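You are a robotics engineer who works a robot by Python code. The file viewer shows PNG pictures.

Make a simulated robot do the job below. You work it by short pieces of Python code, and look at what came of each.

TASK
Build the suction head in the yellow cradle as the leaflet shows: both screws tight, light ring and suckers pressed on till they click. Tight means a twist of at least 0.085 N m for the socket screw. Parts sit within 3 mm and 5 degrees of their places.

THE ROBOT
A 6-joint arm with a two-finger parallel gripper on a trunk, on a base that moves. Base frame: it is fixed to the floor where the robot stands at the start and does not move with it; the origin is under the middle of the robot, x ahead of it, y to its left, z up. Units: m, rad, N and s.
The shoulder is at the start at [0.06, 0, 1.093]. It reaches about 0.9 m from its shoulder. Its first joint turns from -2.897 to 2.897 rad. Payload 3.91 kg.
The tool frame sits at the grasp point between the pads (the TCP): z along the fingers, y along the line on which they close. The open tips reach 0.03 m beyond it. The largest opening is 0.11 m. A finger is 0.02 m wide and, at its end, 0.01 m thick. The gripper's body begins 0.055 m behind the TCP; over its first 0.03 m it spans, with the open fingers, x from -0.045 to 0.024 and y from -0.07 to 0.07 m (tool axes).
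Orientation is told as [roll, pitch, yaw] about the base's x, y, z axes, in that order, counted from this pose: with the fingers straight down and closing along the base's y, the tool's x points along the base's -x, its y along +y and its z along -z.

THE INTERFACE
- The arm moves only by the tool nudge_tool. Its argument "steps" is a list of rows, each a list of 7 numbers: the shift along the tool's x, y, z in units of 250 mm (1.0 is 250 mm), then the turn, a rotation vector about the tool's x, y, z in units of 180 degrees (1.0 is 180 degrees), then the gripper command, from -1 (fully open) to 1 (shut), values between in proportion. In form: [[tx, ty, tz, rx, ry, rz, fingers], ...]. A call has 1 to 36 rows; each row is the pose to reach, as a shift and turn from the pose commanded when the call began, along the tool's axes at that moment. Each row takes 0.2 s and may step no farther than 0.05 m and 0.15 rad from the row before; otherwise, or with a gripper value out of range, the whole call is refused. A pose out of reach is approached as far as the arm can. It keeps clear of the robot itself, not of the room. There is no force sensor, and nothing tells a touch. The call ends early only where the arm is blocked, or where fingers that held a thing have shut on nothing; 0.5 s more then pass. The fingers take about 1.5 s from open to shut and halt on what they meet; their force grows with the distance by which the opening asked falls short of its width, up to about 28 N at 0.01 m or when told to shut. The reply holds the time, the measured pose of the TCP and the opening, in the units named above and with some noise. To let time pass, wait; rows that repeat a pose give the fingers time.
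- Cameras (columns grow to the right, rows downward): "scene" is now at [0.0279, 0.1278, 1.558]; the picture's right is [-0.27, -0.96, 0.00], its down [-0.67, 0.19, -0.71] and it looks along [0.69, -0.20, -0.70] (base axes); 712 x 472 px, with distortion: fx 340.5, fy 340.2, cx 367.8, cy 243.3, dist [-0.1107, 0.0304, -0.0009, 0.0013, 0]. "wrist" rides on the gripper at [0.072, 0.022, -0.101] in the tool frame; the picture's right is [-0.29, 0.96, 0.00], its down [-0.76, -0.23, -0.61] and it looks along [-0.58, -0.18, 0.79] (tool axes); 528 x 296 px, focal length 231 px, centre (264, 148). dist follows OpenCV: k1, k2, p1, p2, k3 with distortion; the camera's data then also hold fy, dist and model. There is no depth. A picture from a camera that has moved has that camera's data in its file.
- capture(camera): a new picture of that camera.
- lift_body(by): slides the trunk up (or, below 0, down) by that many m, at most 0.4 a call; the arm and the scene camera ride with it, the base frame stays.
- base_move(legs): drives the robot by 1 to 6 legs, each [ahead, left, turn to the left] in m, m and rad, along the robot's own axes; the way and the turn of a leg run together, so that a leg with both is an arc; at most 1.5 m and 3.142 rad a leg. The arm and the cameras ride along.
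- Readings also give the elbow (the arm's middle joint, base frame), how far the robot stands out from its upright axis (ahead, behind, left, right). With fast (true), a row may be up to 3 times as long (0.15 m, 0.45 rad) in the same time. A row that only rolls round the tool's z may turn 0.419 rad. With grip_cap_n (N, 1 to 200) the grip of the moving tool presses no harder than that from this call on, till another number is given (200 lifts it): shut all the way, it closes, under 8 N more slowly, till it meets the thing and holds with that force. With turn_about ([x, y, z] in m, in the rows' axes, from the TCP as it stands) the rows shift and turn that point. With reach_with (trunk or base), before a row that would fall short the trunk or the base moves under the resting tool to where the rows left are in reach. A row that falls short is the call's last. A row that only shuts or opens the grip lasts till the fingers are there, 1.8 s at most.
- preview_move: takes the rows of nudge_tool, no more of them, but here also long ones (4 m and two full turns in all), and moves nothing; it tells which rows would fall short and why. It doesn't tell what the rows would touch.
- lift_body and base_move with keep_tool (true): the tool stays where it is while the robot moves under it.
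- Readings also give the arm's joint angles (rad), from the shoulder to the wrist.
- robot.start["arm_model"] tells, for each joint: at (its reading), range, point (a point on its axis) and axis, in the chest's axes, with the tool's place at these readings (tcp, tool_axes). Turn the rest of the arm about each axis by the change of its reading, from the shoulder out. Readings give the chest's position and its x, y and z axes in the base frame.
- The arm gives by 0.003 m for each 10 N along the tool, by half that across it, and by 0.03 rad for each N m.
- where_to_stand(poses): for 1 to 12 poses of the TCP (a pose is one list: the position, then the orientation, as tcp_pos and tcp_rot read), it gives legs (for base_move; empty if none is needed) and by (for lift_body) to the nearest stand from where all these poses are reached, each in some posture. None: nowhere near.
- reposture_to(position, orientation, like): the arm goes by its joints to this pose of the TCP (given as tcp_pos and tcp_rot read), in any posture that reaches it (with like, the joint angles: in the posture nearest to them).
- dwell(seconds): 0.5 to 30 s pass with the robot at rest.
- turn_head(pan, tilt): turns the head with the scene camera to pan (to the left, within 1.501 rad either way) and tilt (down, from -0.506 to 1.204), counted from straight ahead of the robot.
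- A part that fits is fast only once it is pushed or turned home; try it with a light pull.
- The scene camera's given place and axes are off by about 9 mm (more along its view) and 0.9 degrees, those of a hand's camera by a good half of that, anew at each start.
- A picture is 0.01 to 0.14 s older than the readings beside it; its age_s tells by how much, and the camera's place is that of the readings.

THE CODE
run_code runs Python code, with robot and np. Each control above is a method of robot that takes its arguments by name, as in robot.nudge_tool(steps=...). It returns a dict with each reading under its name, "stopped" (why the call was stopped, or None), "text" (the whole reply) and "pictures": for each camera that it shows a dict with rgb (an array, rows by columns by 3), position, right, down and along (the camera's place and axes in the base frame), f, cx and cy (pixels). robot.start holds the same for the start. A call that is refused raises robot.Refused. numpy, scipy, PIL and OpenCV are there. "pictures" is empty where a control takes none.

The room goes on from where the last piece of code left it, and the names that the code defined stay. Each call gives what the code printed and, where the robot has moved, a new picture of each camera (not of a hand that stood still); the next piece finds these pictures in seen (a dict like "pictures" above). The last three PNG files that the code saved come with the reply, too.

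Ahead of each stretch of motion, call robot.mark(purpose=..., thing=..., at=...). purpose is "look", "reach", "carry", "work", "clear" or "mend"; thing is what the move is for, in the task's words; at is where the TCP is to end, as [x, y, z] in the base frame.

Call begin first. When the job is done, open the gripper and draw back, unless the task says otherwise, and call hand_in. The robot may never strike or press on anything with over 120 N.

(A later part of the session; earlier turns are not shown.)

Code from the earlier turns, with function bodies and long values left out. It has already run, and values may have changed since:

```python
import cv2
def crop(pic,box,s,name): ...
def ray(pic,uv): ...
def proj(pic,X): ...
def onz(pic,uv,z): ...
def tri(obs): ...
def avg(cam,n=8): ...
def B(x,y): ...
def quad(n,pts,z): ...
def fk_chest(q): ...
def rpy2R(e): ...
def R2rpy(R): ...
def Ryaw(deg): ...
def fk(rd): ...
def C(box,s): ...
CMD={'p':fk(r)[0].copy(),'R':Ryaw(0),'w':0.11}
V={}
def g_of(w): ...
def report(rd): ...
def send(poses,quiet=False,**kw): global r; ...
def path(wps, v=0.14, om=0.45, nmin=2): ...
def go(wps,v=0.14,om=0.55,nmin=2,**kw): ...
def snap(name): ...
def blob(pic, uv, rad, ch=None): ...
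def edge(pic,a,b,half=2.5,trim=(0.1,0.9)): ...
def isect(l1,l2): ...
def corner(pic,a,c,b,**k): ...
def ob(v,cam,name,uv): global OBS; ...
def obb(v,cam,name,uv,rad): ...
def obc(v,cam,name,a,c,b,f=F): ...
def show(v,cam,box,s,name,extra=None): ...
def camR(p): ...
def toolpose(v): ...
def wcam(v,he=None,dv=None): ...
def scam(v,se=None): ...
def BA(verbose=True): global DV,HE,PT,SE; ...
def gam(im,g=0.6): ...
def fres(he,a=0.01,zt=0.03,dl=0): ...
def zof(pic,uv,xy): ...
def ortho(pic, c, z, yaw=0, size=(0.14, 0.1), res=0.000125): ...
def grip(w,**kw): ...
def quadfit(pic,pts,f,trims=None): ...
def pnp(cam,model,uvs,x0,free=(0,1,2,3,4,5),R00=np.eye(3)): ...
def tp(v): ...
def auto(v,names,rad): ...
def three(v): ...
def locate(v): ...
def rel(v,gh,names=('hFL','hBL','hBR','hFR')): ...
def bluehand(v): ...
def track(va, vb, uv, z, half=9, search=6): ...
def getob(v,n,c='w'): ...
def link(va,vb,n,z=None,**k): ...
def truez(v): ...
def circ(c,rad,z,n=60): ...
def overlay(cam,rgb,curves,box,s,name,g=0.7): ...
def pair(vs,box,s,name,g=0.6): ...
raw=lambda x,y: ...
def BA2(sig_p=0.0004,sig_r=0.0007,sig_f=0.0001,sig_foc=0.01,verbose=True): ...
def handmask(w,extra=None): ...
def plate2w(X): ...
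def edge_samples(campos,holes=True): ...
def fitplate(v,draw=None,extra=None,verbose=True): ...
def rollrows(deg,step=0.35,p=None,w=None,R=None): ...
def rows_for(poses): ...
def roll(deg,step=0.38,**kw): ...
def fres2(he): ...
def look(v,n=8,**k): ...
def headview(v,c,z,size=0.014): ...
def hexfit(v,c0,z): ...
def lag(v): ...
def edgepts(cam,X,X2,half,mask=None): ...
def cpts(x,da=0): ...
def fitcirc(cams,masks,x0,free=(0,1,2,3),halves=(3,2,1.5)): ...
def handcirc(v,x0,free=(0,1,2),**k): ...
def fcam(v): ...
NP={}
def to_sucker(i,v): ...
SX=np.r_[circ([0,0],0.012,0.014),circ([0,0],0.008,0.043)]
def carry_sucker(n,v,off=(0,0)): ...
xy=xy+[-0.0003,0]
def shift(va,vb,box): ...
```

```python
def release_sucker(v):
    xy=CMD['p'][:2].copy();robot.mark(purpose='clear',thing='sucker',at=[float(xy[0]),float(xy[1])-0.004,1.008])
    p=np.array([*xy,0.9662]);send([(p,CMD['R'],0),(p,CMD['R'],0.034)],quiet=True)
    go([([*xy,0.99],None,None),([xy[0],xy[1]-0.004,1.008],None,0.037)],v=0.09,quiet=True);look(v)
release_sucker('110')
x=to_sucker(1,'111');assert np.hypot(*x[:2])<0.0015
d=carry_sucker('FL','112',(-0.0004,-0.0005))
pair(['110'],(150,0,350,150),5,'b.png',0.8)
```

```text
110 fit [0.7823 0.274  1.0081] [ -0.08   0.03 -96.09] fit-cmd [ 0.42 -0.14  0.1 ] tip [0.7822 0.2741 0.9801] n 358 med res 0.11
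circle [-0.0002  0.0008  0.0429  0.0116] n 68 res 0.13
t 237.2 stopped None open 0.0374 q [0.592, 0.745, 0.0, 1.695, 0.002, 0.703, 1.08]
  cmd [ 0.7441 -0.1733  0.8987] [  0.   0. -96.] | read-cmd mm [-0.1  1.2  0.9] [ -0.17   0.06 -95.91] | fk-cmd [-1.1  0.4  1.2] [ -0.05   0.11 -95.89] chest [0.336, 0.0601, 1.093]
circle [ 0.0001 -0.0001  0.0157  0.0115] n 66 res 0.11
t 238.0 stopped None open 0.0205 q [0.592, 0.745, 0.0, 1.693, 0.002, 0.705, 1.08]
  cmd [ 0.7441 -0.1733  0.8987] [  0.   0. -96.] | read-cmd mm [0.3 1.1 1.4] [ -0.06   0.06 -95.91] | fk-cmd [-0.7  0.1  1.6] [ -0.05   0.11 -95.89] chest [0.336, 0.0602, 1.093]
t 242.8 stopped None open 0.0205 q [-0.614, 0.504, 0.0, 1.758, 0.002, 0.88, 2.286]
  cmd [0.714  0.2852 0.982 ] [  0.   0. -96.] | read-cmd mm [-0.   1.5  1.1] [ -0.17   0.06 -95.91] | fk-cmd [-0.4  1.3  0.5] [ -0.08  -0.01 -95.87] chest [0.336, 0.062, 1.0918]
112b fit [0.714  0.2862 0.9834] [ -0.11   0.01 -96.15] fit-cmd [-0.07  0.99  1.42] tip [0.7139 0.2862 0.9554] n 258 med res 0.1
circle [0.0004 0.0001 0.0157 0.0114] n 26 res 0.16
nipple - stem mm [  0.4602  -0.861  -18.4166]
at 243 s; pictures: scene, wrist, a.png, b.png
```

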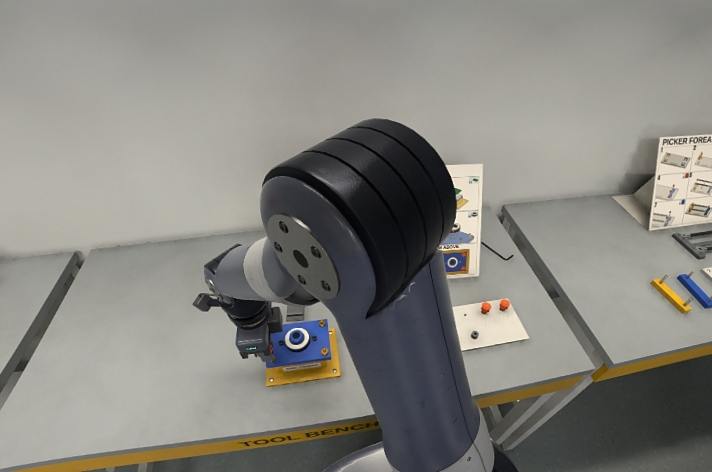

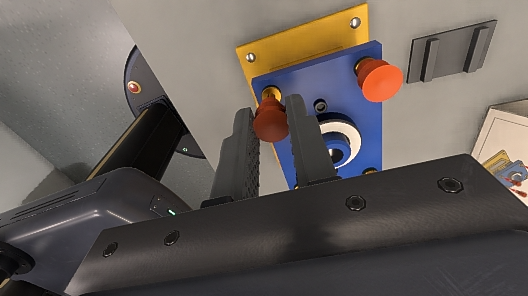

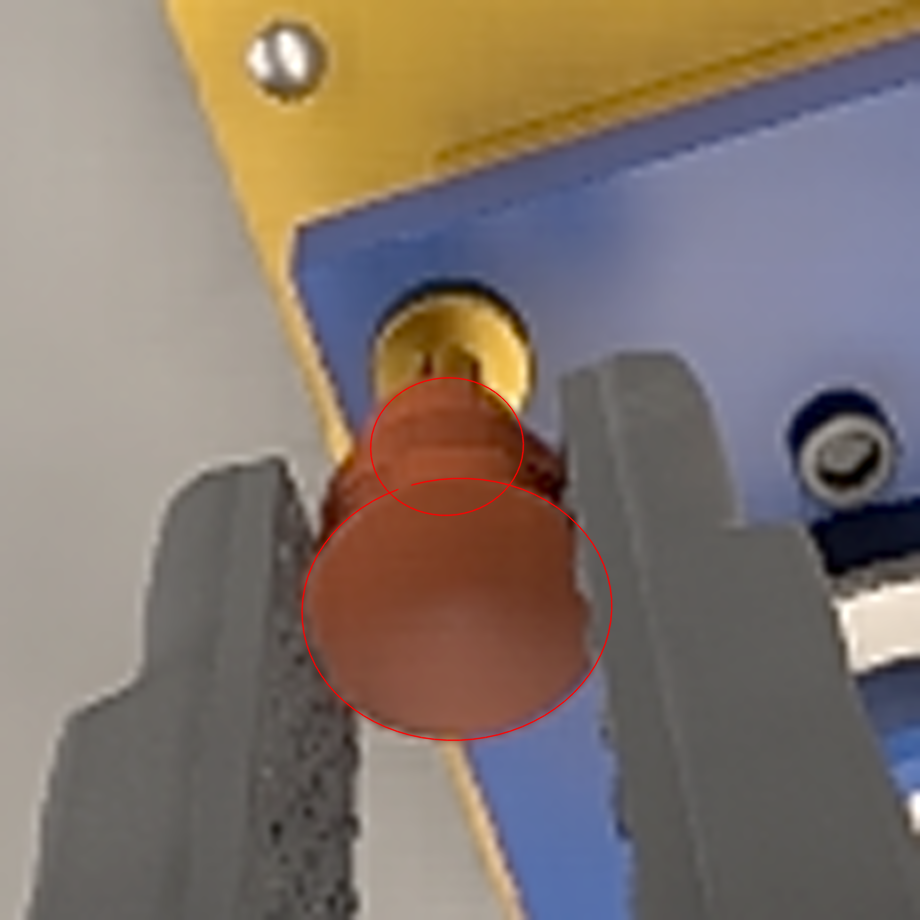

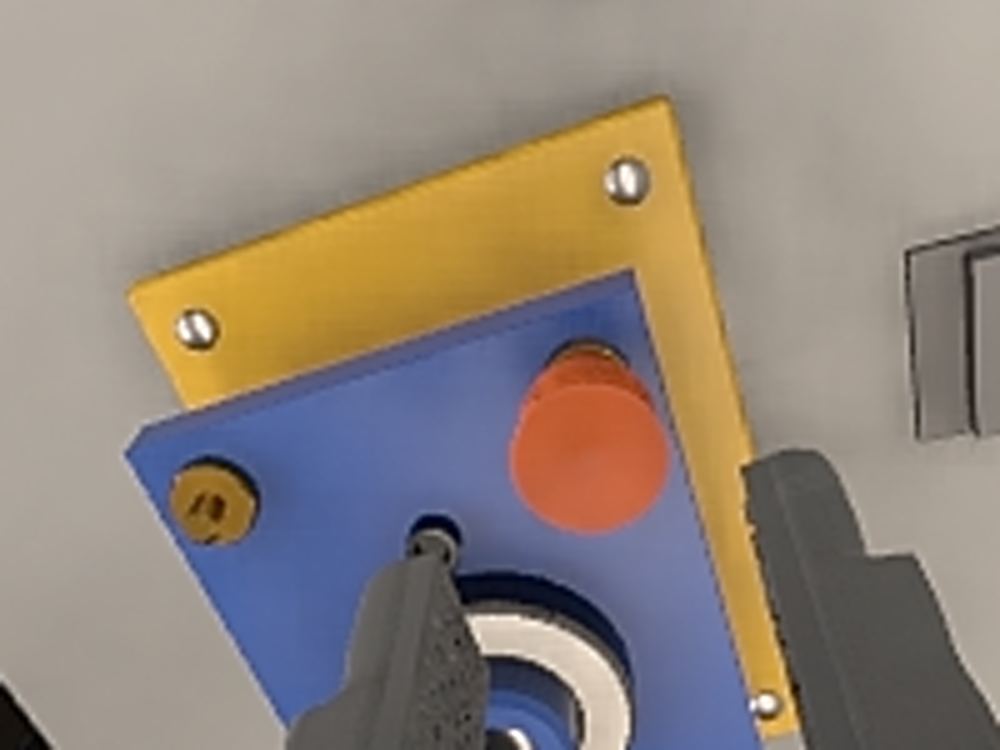

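```python
def press_sucker(d,v):
    xy=CMD['p'][:2]+d
    go([([*xy,0.977],None,None),([*xy,0.970],None,None)],v=0.015,quiet=True);p,_=look(v+'a',extra=SX)
    assert p[2]<0.9725
    robot.mark(purpose='work',thing='sucker',at=[float(xy[0]),float(xy[1]),0.9665])
    go([([*xy,0.9598],None,None)],v=0.009,quiet=True);p1,_=look(v+'b',extra=SX);three(v+'b')
    go([([*xy,0.9697],None,None)],v=0.01,quiet=True);p2,_=look(v+'c',extra=SX);three(v+'c')
    print('rise against plate mm',(p2[2]-p1[2])*1e3,'collar px',shift(v+'b',v+'c',(262,90,279,97)))
    pair([v+k for k in 'abc'],(240,80,305,155),8,'c.png',0.8)
press_sucker(np.array([0.0003,-0.0007]),'113')
```

```text
113a fit [0.7145 0.2848 0.9705] [ -0.11  -0.04 -96.12] fit-cmd [0.19 0.33 0.52] tip [0.7145 0.2848 0.9425] n 229 med res 0.13
113b fit [0.7144 0.2853 0.9679] [  0.21   0.11 -96.29] fit-cmd [0.06 0.81 8.11] tip [0.7145 0.2854 0.9399] n 222 med res 0.11
fk [0.7139 0.2852 0.9683] read [0.7144 0.2856 0.9677] cam [0.714  0.2854 0.9679] cmd [0.7143 0.2845 0.9598] scene z 1.5582 elbow [0.5279, 0.1531, 1.421] [-0.533, 0.057]
113c fit [0.7146 0.2852 0.9684] [ -0.23   0.17 -96.24] fit-cmd [ 0.27  0.73 -1.33] tip [0.7145 0.2853 0.9404] n 222 med res 0.14
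fk [0.713  0.285  0.9682] read [0.7144 0.2842 0.9679] cam [0.7144 0.2849 0.9687] cmd [0.7143 0.2845 0.9697] scene z 1.5576 elbow [0.5243, 0.1524, 1.4227] [-0.533, 0.057]
rise against plate mm 0.4677078890047426 collar px (0.3, -0.1)
at 246 s; pictures: scene, wrist, c.png
```

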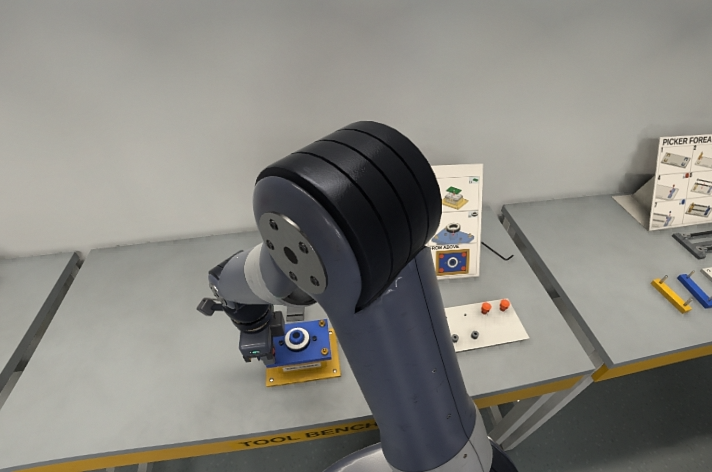

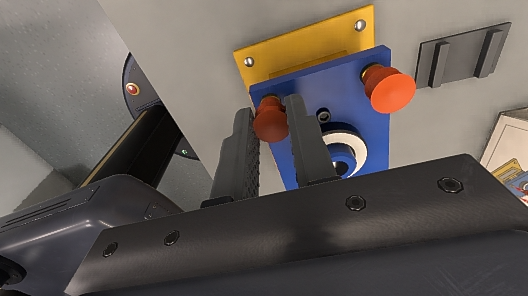

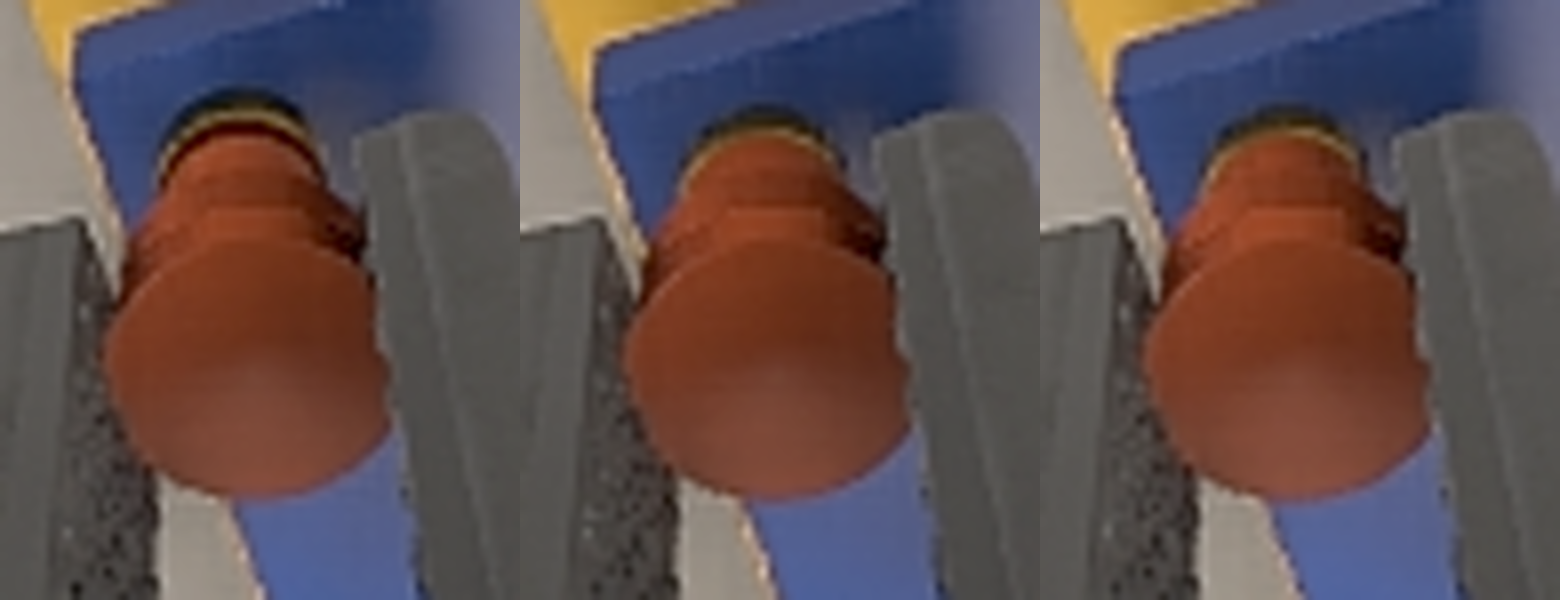

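```python
def release_sucker(v):
    xy=CMD['p'][:2].copy();robot.mark(purpose='clear',thing='sucker',at=[float(xy[0]),float(xy[1])-0.004,1.008])
    grip(0.034,quiet=True);return look(v,extra=SX)[0]
def rise(v):
    xy=CMD['p'][:2].copy();go([([*xy,0.99],None,None),([xy[0],xy[1]-0.004,1.008],None,0.037)],v=0.09,quiet=True);look(v)
p=release_sucker('114');three('114')
pair(['113c','114'],(240,80,305,155),8,'c.png',0.8)
```

```text
114 fit [0.7147 0.2848 0.9707] [ -0.2    0.19 -96.  ] fit-cmd [0.32 0.33 0.95] tip [0.7146 0.2849 0.9427] n 232 med res 0.1
fk [0.7139 0.285  0.9703] read [0.7154 0.2847 0.97  ] cam [0.7137 0.2855 0.9697] cmd [0.7143 0.2845 0.9697] scene z 1.5579 elbow [0.5286, 0.1503, 1.4223] [-0.533, 0.057]
at 247 s; pictures: scene, wrist, c.png
```

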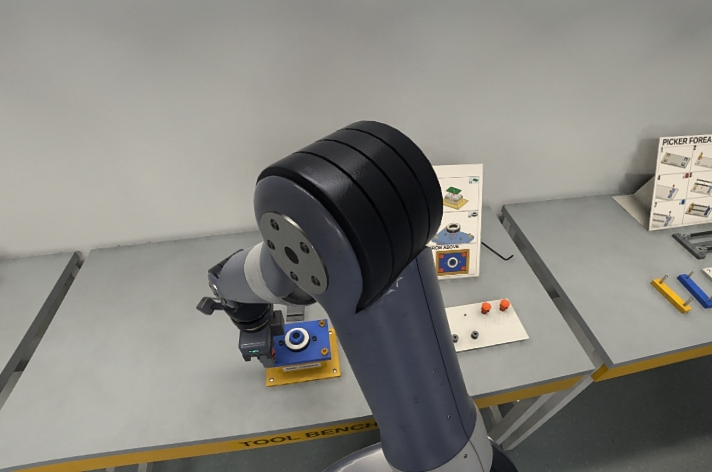

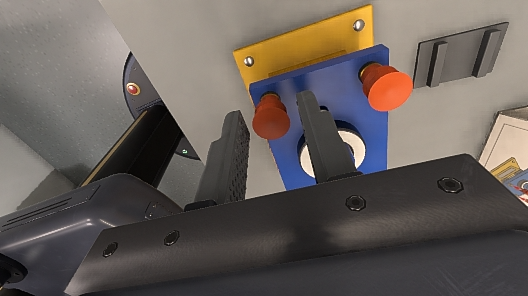

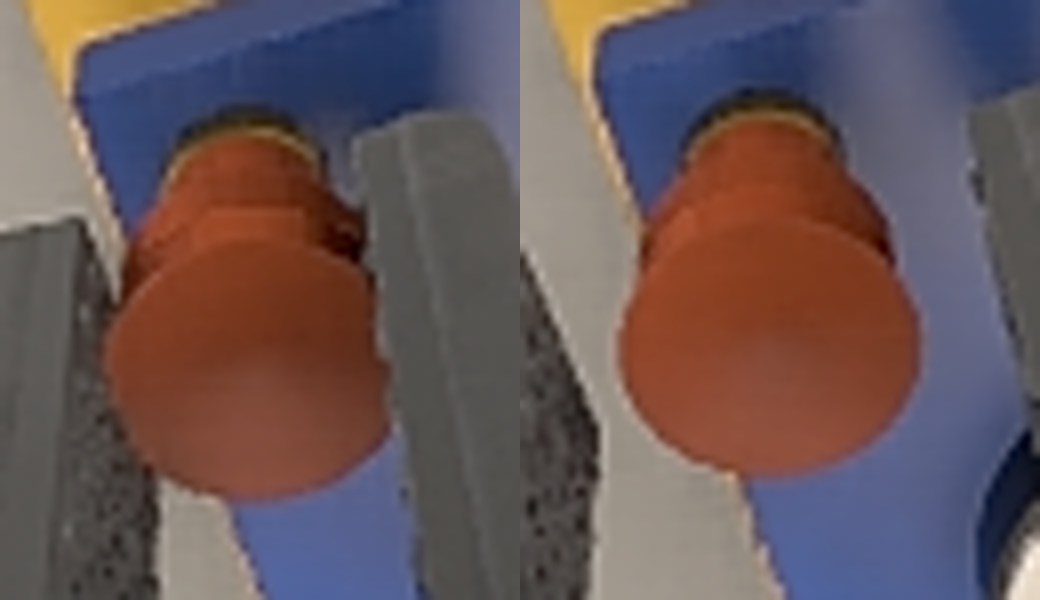

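```python
rise('115')
x=to_sucker(2,'116');assert np.hypot(*x[:2])<0.0015
d=carry_sucker('BR','117',(0,-0.0008))
```

```text
115 fit [0.7134 0.2797 1.009 ] [ -0.21   0.1  -96.09] fit-cmd [-0.95 -0.79  1.  ] tip [0.7133 0.2798 0.981 ] n 328 med res 0.12
circle [-0.0004  0.0011  0.0417  0.0115] n 64 res 0.13
t 253.7 stopped None open 0.037 q [0.689, 0.789, 0.0, 1.6, 0.0, 0.757, 0.984]
  cmd [ 0.7387 -0.2228  0.8987] [  0.   0. -96.] | read-cmd mm [-0.1 -0.1  1.4] [ -0.29   0.17 -95.86] | fk-cmd [0.4 0.7 0.9] [ -0.23   0.15 -95.86] chest [0.3367, 0.06, 1.0927]
circle [-0.0002  0.0008  0.0158  0.0115] n 69 res 0.11
t 254.5 stopped None open 0.0203 q [0.691, 0.785, 0.0, 1.606, 0.005, 0.749, 0.979]
  cmd [ 0.7387 -0.2228  0.8987] [  0.   0. -96.] | read-cmd mm [ 0.2 -0.   0. ] [  0.23   0.11 -95.86] | fk-cmd [-0.   0.8  1.4] [  0.17   0.12 -95.89] chest [0.3367, 0.06, 1.0927]
t 258.7 stopped None open 0.0203 q [-0.284, 0.508, 0.0, 1.752, 0.003, 0.885, 1.957]
  cmd [0.7706 0.1703 0.982 ] [  0.   0. -96.] | read-cmd mm [1.2 0.1 0.6] [ -0.29  -0.06 -96.03] | fk-cmd [0.3 0.1 2.2] [ -0.24   0.   -95.97] chest [0.3366, 0.0605, 1.0935]
117b fit [0.7707 0.1706 0.9835] [ -0.27  -0.   -96.16] fit-cmd [0.13 0.29 1.52] tip [0.7706 0.1706 0.9555] n 259 med res 0.1
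circle [0.0004 0.0001 0.0157 0.0114] n 25 res 0.21
nipple - stem mm [ -0.0387   0.0521 -18.5173]
at 259 s; pictures: scene, wrist, a.png
```

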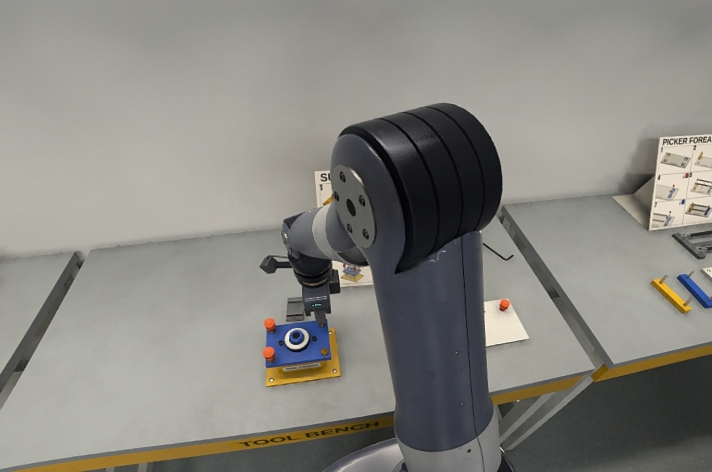

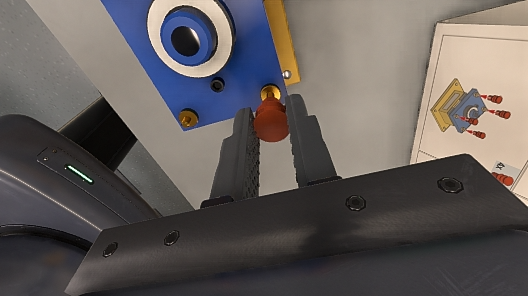

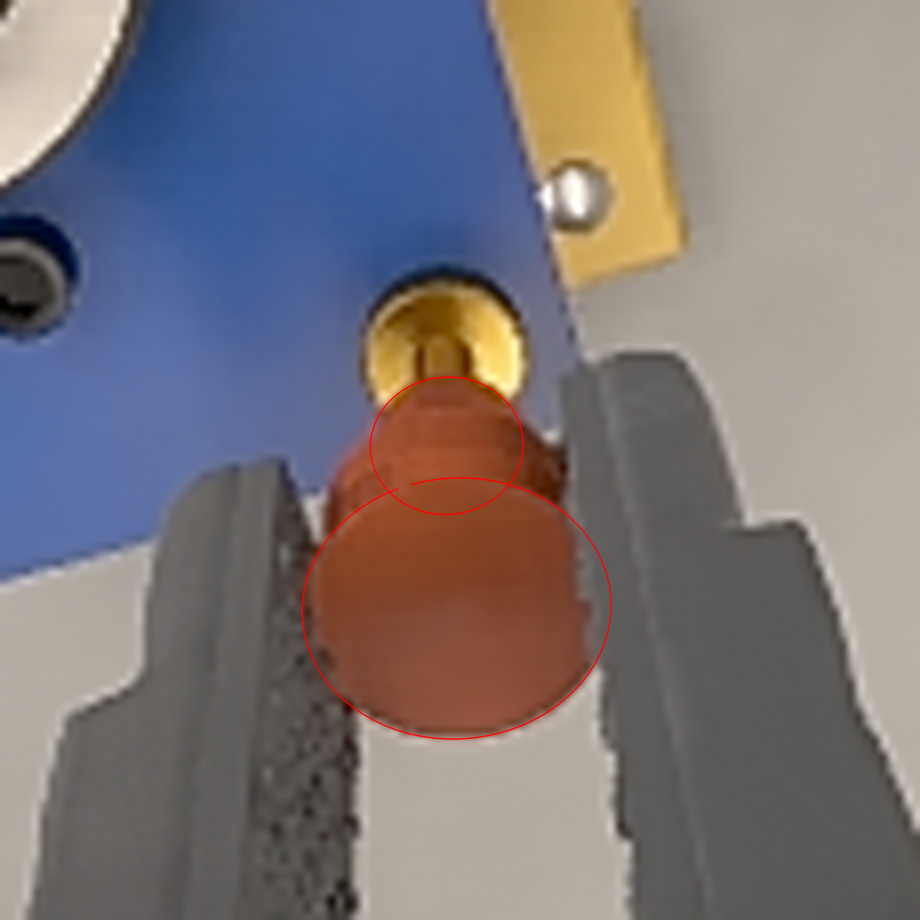

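```python
press_sucker(np.array([-0.0002,0.0002]),'118')
```

```text
118a fit [0.7705 0.171  0.971 ] [ -0.19  -0.01 -95.89] fit-cmd [0.12 0.53 1.04] tip [0.7704 0.171  0.943 ] n 254 med res 0.1
118b fit [0.7711 0.1713 0.9684] [ -0.33   0.03 -95.77] fit-cmd [0.69 0.79 8.56] tip [0.7709 0.1713 0.9404] n 255 med res 0.1
fk [0.7708 0.1713 0.9698] read [0.7708 0.1712 0.9668] cam [0.7697 0.1712 0.9676] cmd [0.7704 0.1705 0.9598] scene z 1.5582 elbow [0.5514, 0.1051, 1.4212] [-0.533, 0.057]
118c fit [0.7709 0.1713 0.9686] [ -0.19   0.04 -95.8 ] fit-cmd [ 0.58  0.84 -1.15] tip [0.7709 0.1714 0.9406] n 255 med res 0.1
fk [0.7712 0.1698 0.9683] read [0.7714 0.1701 0.9682] cam [0.7709 0.1709 0.9689] cmd [0.7704 0.1705 0.9697] scene z 1.5576 elbow [0.5499, 0.1067, 1.4219] [-0.533, 0.057]
rise against plate mm 0.19177006704829136 collar px (0.0, 0.0)
at 263 s; pictures: scene, wrist, c.png
```

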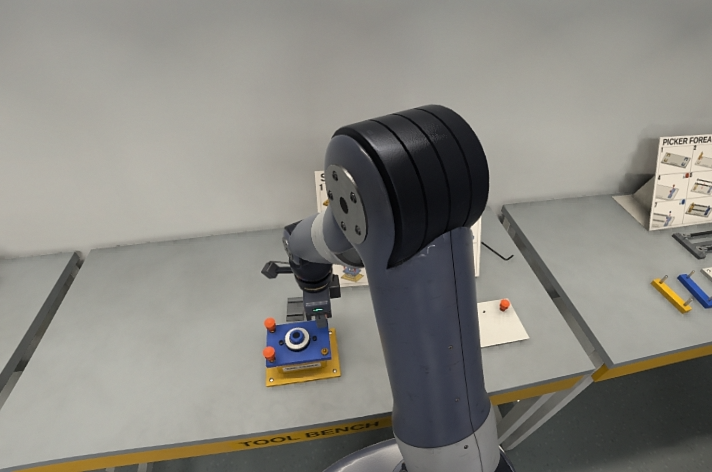

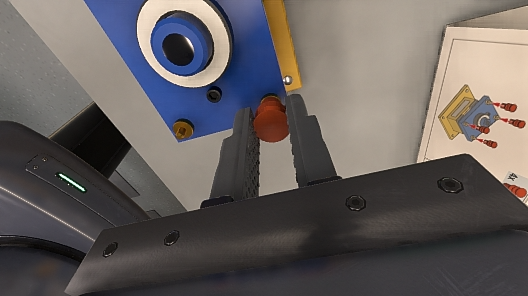

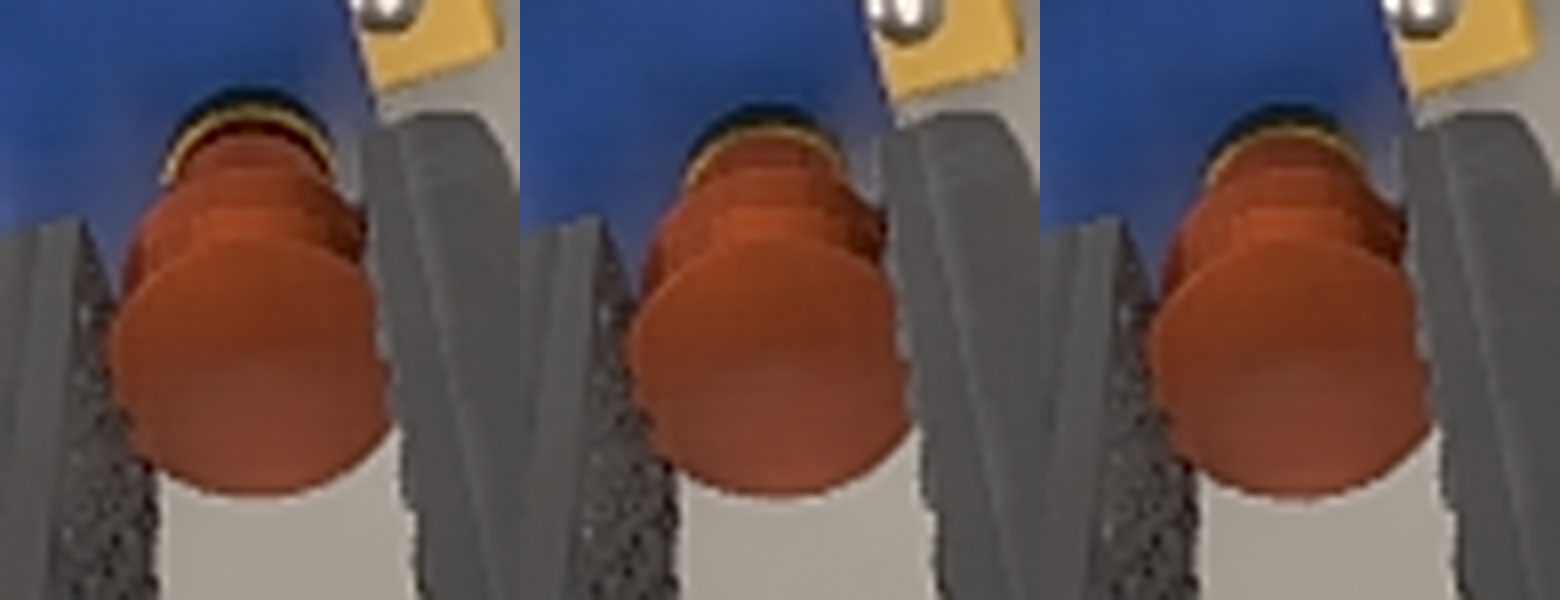

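```python
p=release_sucker('119');assert p[2]>0.9696,p
rise('120')
x=to_sucker(3,'121');assert np.hypot(*x[:2])<0.0015
d=carry_sucker('FR','122',(0,-0.0006))
```

```text
119 fit [0.7703 0.1716 0.9711] [ -0.14  -0.27 -95.83] fit-cmd [-0.08  1.14  1.37] tip [0.7702 0.1715 0.9431] n 253 med res 0.1
120 fit [0.7705 0.1678 1.0094] [ -0.18  -0.28 -95.81] fit-cmd [0.09 1.34 1.37] tip [0.7704 0.1677 0.9814] n 289 med res 0.12
circle [-0.0001  0.0011  0.0426  0.0115] n 69 res 0.19
t 269.5 stopped None open 0.0373 q [0.773, 0.838, 0.0, 1.492, -0.007, 0.812, 0.906]
  cmd [ 0.7344 -0.2722  0.8987] [  0.   0. -96.] | read-cmd mm [0.2 0.5 1.1] [ -0.17  -0.34 -95.91] | fk-cmd [ 1.  -0.   1.5] [ -0.22  -0.2  -95.92] chest [0.3375, 0.0589, 1.0926]
circle [-0.0007 -0.0002  0.0166  0.0115] n 68 res 0.11
t 270.3 stopped None open 0.0203 q [0.773, 0.84, 0.0, 1.492, -0.007, 0.81, 0.904]
  cmd [ 0.7344 -0.2722  0.8987] [  0.   0. -96.] | read-cmd mm [-0.1  0.3  1.6] [ -0.17  -0.34 -95.91] | fk-cmd [ 1.1 -0.   0.6] [ -0.22  -0.2  -95.81] chest [0.3376, 0.0589, 1.0926]
t 274.8 stopped None open 0.0203 q [-0.361, 0.377, 0.0, 1.958, 0.003, 0.806, 2.033]
  cmd [0.703  0.1777 0.982 ] [  0.   0. -96.] | read-cmd mm [-0.5 -0.2  0.1] [ -0.11   0.11 -96.03] | fk-cmd [0.1 0.1 0.9] [ -0.03   0.08 -95.92] chest [0.3366, 0.0615, 1.0926]
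122b fit [0.7021 0.1781 0.9827] [ -0.08   0.12 -95.79] fit-cmd [-0.85  0.41  0.69] tip [0.7021 0.1782 0.9547] n 178 med res 0.1
circle [-0.0006  0.0002  0.0157  0.0114] n 24 res 0.19
nipple - stem mm [  0.7626   0.6771 -17.6844]
at 275 s; pictures: scene, wrist, a.png
```

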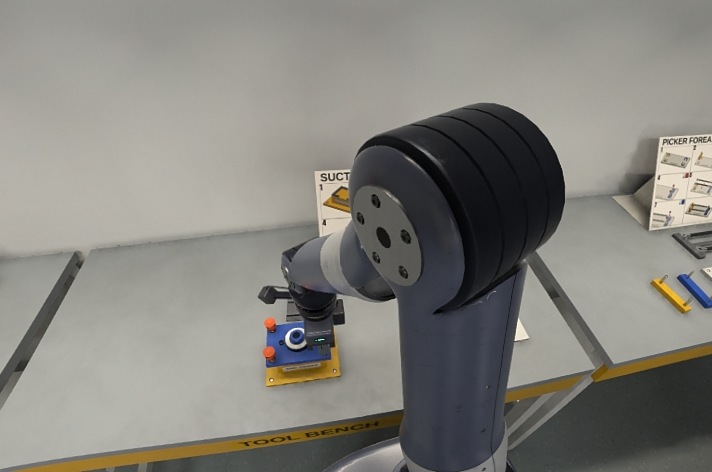

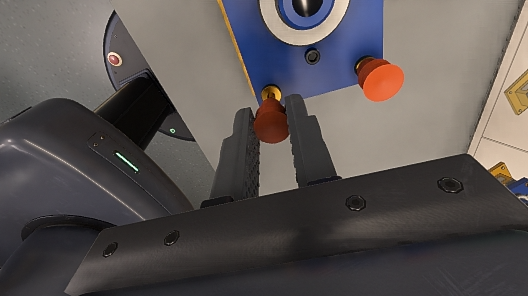

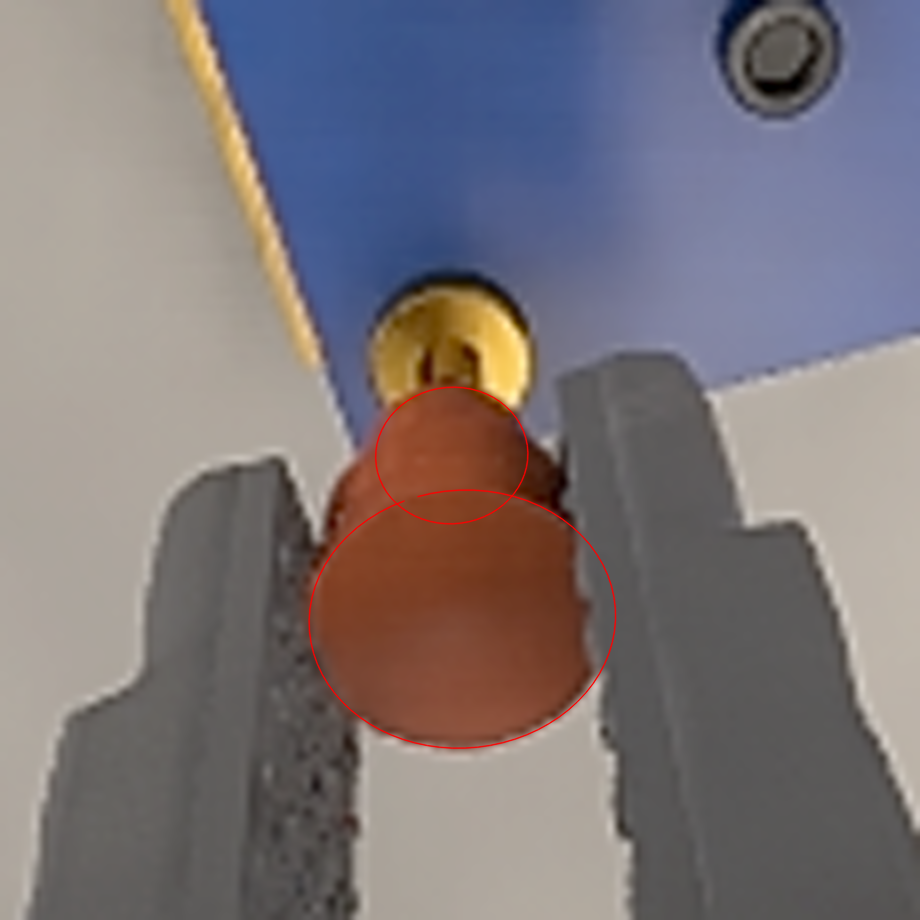

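```python
press_sucker(np.array([0.0006,0.0008]),'123')
```

```text
123a fit [0.7031 0.1789 0.9709] [ -0.13   0.06 -95.83] fit-cmd [-0.48  0.33  0.88] tip [0.703  0.1789 0.9429] n 190 med res 0.1
123b fit [0.7029 0.179  0.9674] [  0.06   0.03 -95.84] fit-cmd [-0.6   0.51  7.57] tip [0.703  0.179  0.9394] n 188 med res 0.12
fk [0.7048 0.1786 0.9681] read [0.703  0.1771 0.9678] cam [0.7031 0.1782 0.9666] cmd [0.7036 0.1785 0.9598] scene z 1.5583 elbow [0.5068, 0.1004, 1.4358] [-0.533, 0.057]
123c fit [0.7035 0.1787 0.9678] [ -0.3    0.37 -95.61] fit-cmd [-0.07  0.19 -1.91] tip [0.7034 0.1789 0.9398] n 187 med res 0.21
fk [0.7044 0.1792 0.9693] read [0.7033 0.1788 0.9696] cam [0.7043 0.1794 0.9691] cmd [0.7036 0.1785 0.9697] scene z 1.5577 elbow [0.5061, 0.1009, 1.4379] [-0.533, 0.057]
rise against plate mm 0.41767987758634106 collar px (0.1, 0.1)
at 279 s; pictures: scene, wrist, c.png
```

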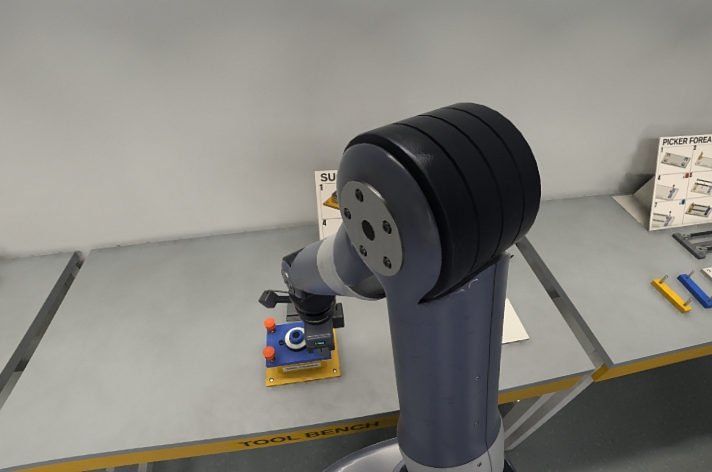

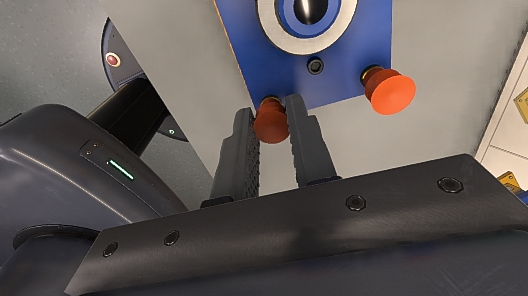

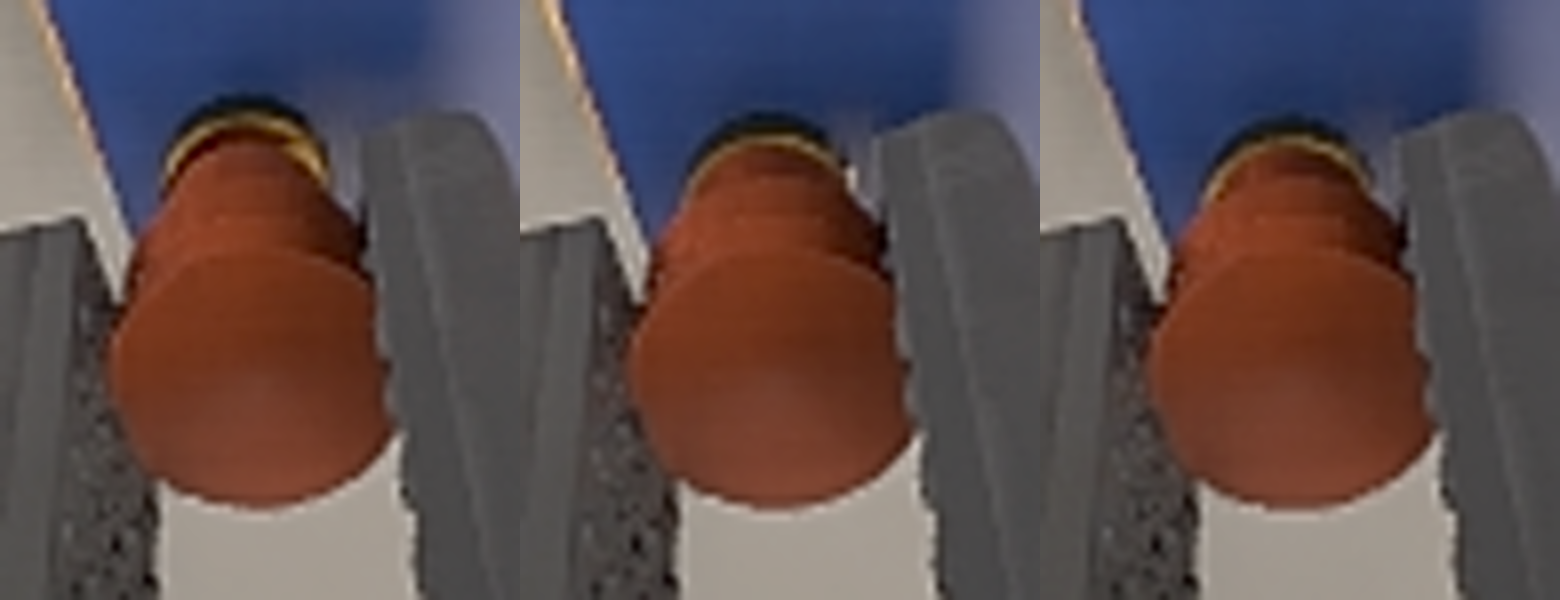

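```python
xy=CMD['p'][:2].copy();robot.mark(purpose='clear',thing='suction head',at=[0.71,0.19,1.08])
p=np.array([*xy,0.9663]);send([(p,CMD['R'],0),(p,CMD['R'],0.036)],quiet=True);look('124',extra=SX)
go([([*xy,0.995],None,None),([0.71,0.19,1.08],None,0.11)],v=0.1);look('125');three('125')
cam=fcam('125');m=handmask(0.11)
for n in NP:
    x=fitcirc([cam],[m],[*NP[n][:2],0.9512,0.0115],(0,1,3));print(n,(x[:2]-NP[n][:2])*1e3)
overlay(cam,cam['rgb'],[circ(c,0.0115,0.9512) for c in NP.values()],(200,0,420,130),5,'a.png',0.8)
```

```text
124 fit [0.703  0.1795 0.9674] [ -0.26  -0.03 -95.94] fit-cmd [-0.58  0.95  1.15] tip [0.7028 0.1795 0.9394] n 170 med res 0.11
t 280.8 stopped None open 0.1099 q [-0.387, 0.215, 0.0, 1.791, 0.0, 1.138, 2.063]
  cmd [0.71 0.19 1.08] [  0.   0. -96.] | read-cmd mm [2.  0.8 0.6] [ -0.11  -0.11 -95.86] | fk-cmd [ 0.4 -0.2  0.3] [ -0.12  -0.11 -96.03] chest [0.3359, 0.0614, 1.0922]
125 fit [0.7105 0.1904 1.0804] [ -0.11  -0.1  -95.9 ] fit-cmd [0.46 0.36 0.39] tip [0.7104 0.1903 1.0524] n 223 med res 0.18
fk [0.7104 0.1898 1.0803] read [0.712  0.1908 1.0806] cam [0.7096 0.1896 1.0808] cmd [0.71 0.19 1.08] scene z 1.5579 elbow [0.4411, 0.0821, 1.4564] [-0.533, 0.057]
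Traceback (most recent call last):
  File "code94", line 7, in <module>
    x=fitcirc([cam],[m],[*NP[n][:2],0.9512,0.0115],(0,1,3));print(n,(x[:2]-NP[n][:2])*1e3)
  File "code74", line 19, in fitcirc
    s=least_squares(f,x[free],loss='soft_l1',f_scale=0.3,x_scale=0.001);x[free]=s.x
  File "code74", line 18, in f
    z=x.copy();z[free]=y;P=cpts(z);return np.concatenate([((proj(c,P[i])-m)*n).sum(1) for c,(i,m,n) in zip(cams,E) if len(i)])
                                          ~~~~~~~~~~~~~~^^^^^^^^^^^^^^^^^^^^^^^^^^^^^^^^^^^^^^^^^^^^^^^^^^^^^^^^^^^^^^^^^^^^^^
ValueError: need at least one array to concatenate
at 281 s; pictures: scene, wrist
```

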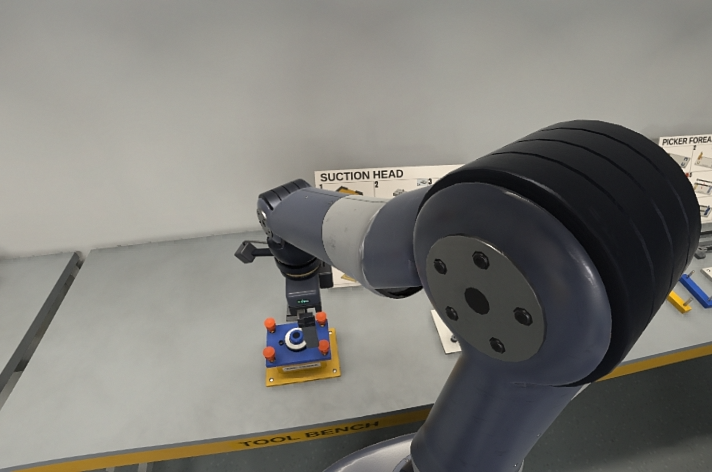

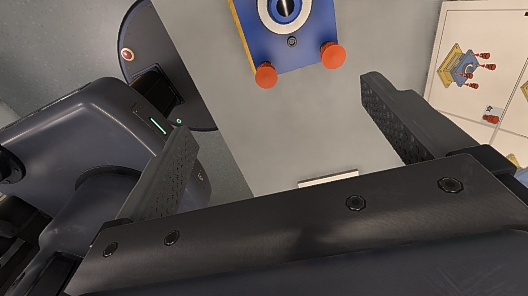

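```python
robot.mark(purpose='clear',thing='suction head',at=[0.68,0.0,1.13])
go([([0.68,0.0,1.13],-96,0.11)],v=0.14);snap('126');S=avg('scene',8)
for n,vs in dict(FL=['114','115'],BL=['110','112b','114','115'],FR=['124','125'],BR=['119','120','124','125']).items():
    x=fitcirc([fcam(v) for v in vs],[handmask(V[v]['rd']['opening']) for v in vs],[*NP[n][:2],0.9512,0.0115],(0,1,2));print(n,'off mm',(x[:2]-NP[n][:2])*1e3,'top',x[2])
crop(S,(255,305,355,392),10,'a.png')
```

```text
t 283.0 stopped None open 0.1099 q [0.209, 0.017, 0.0, 1.833, 0.0, 1.293, 1.464]
  cmd [0.68 0.   1.13] [  0.   0. -96.] | read-cmd mm [-0.1  0.7  0.3] [ -0.11  -0.06 -95.86] | fk-cmd [0.4 0.6 0.2] [ -0.07  -0.02 -95.85] chest [0.3364, 0.0607, 1.092]
circle [0.7143 0.2856 0.952  0.0115] n 127 res 0.19
FL off mm [-0.0872 -0.0993] top 0.9520469722813614
circle [0.7819 0.2782 0.9518 0.0115] n 284 res 0.12
BL off mm [-0.1737 -0.2402] top 0.951760627646296
circle [0.703  0.1786 0.9519 0.0115] n 132 res 0.11
FR off mm [0.0057 0.3295] top 0.9518887495218242
circle [0.7706 0.171  0.9512 0.0115] n 275 res 0.19
BR off mm [ 0.0271 -0.1182] top 0.9512419010550631
at 283 s; pictures: scene, wrist, a.png
```

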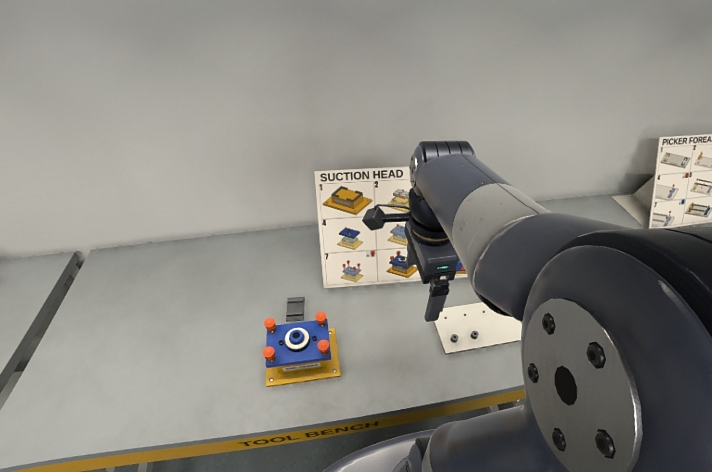

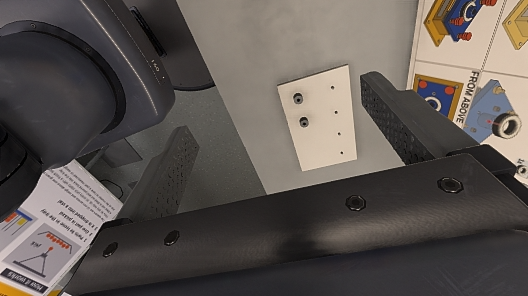

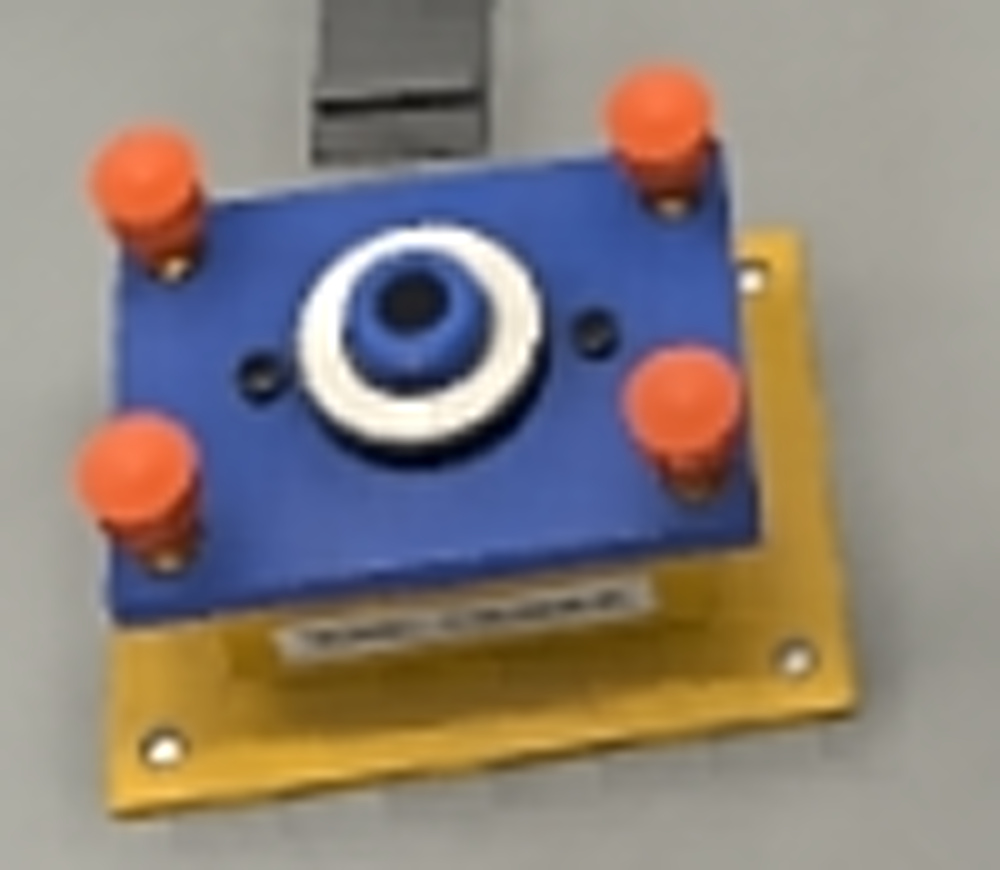

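Request:
hand_in()

```text
Handed in.
```

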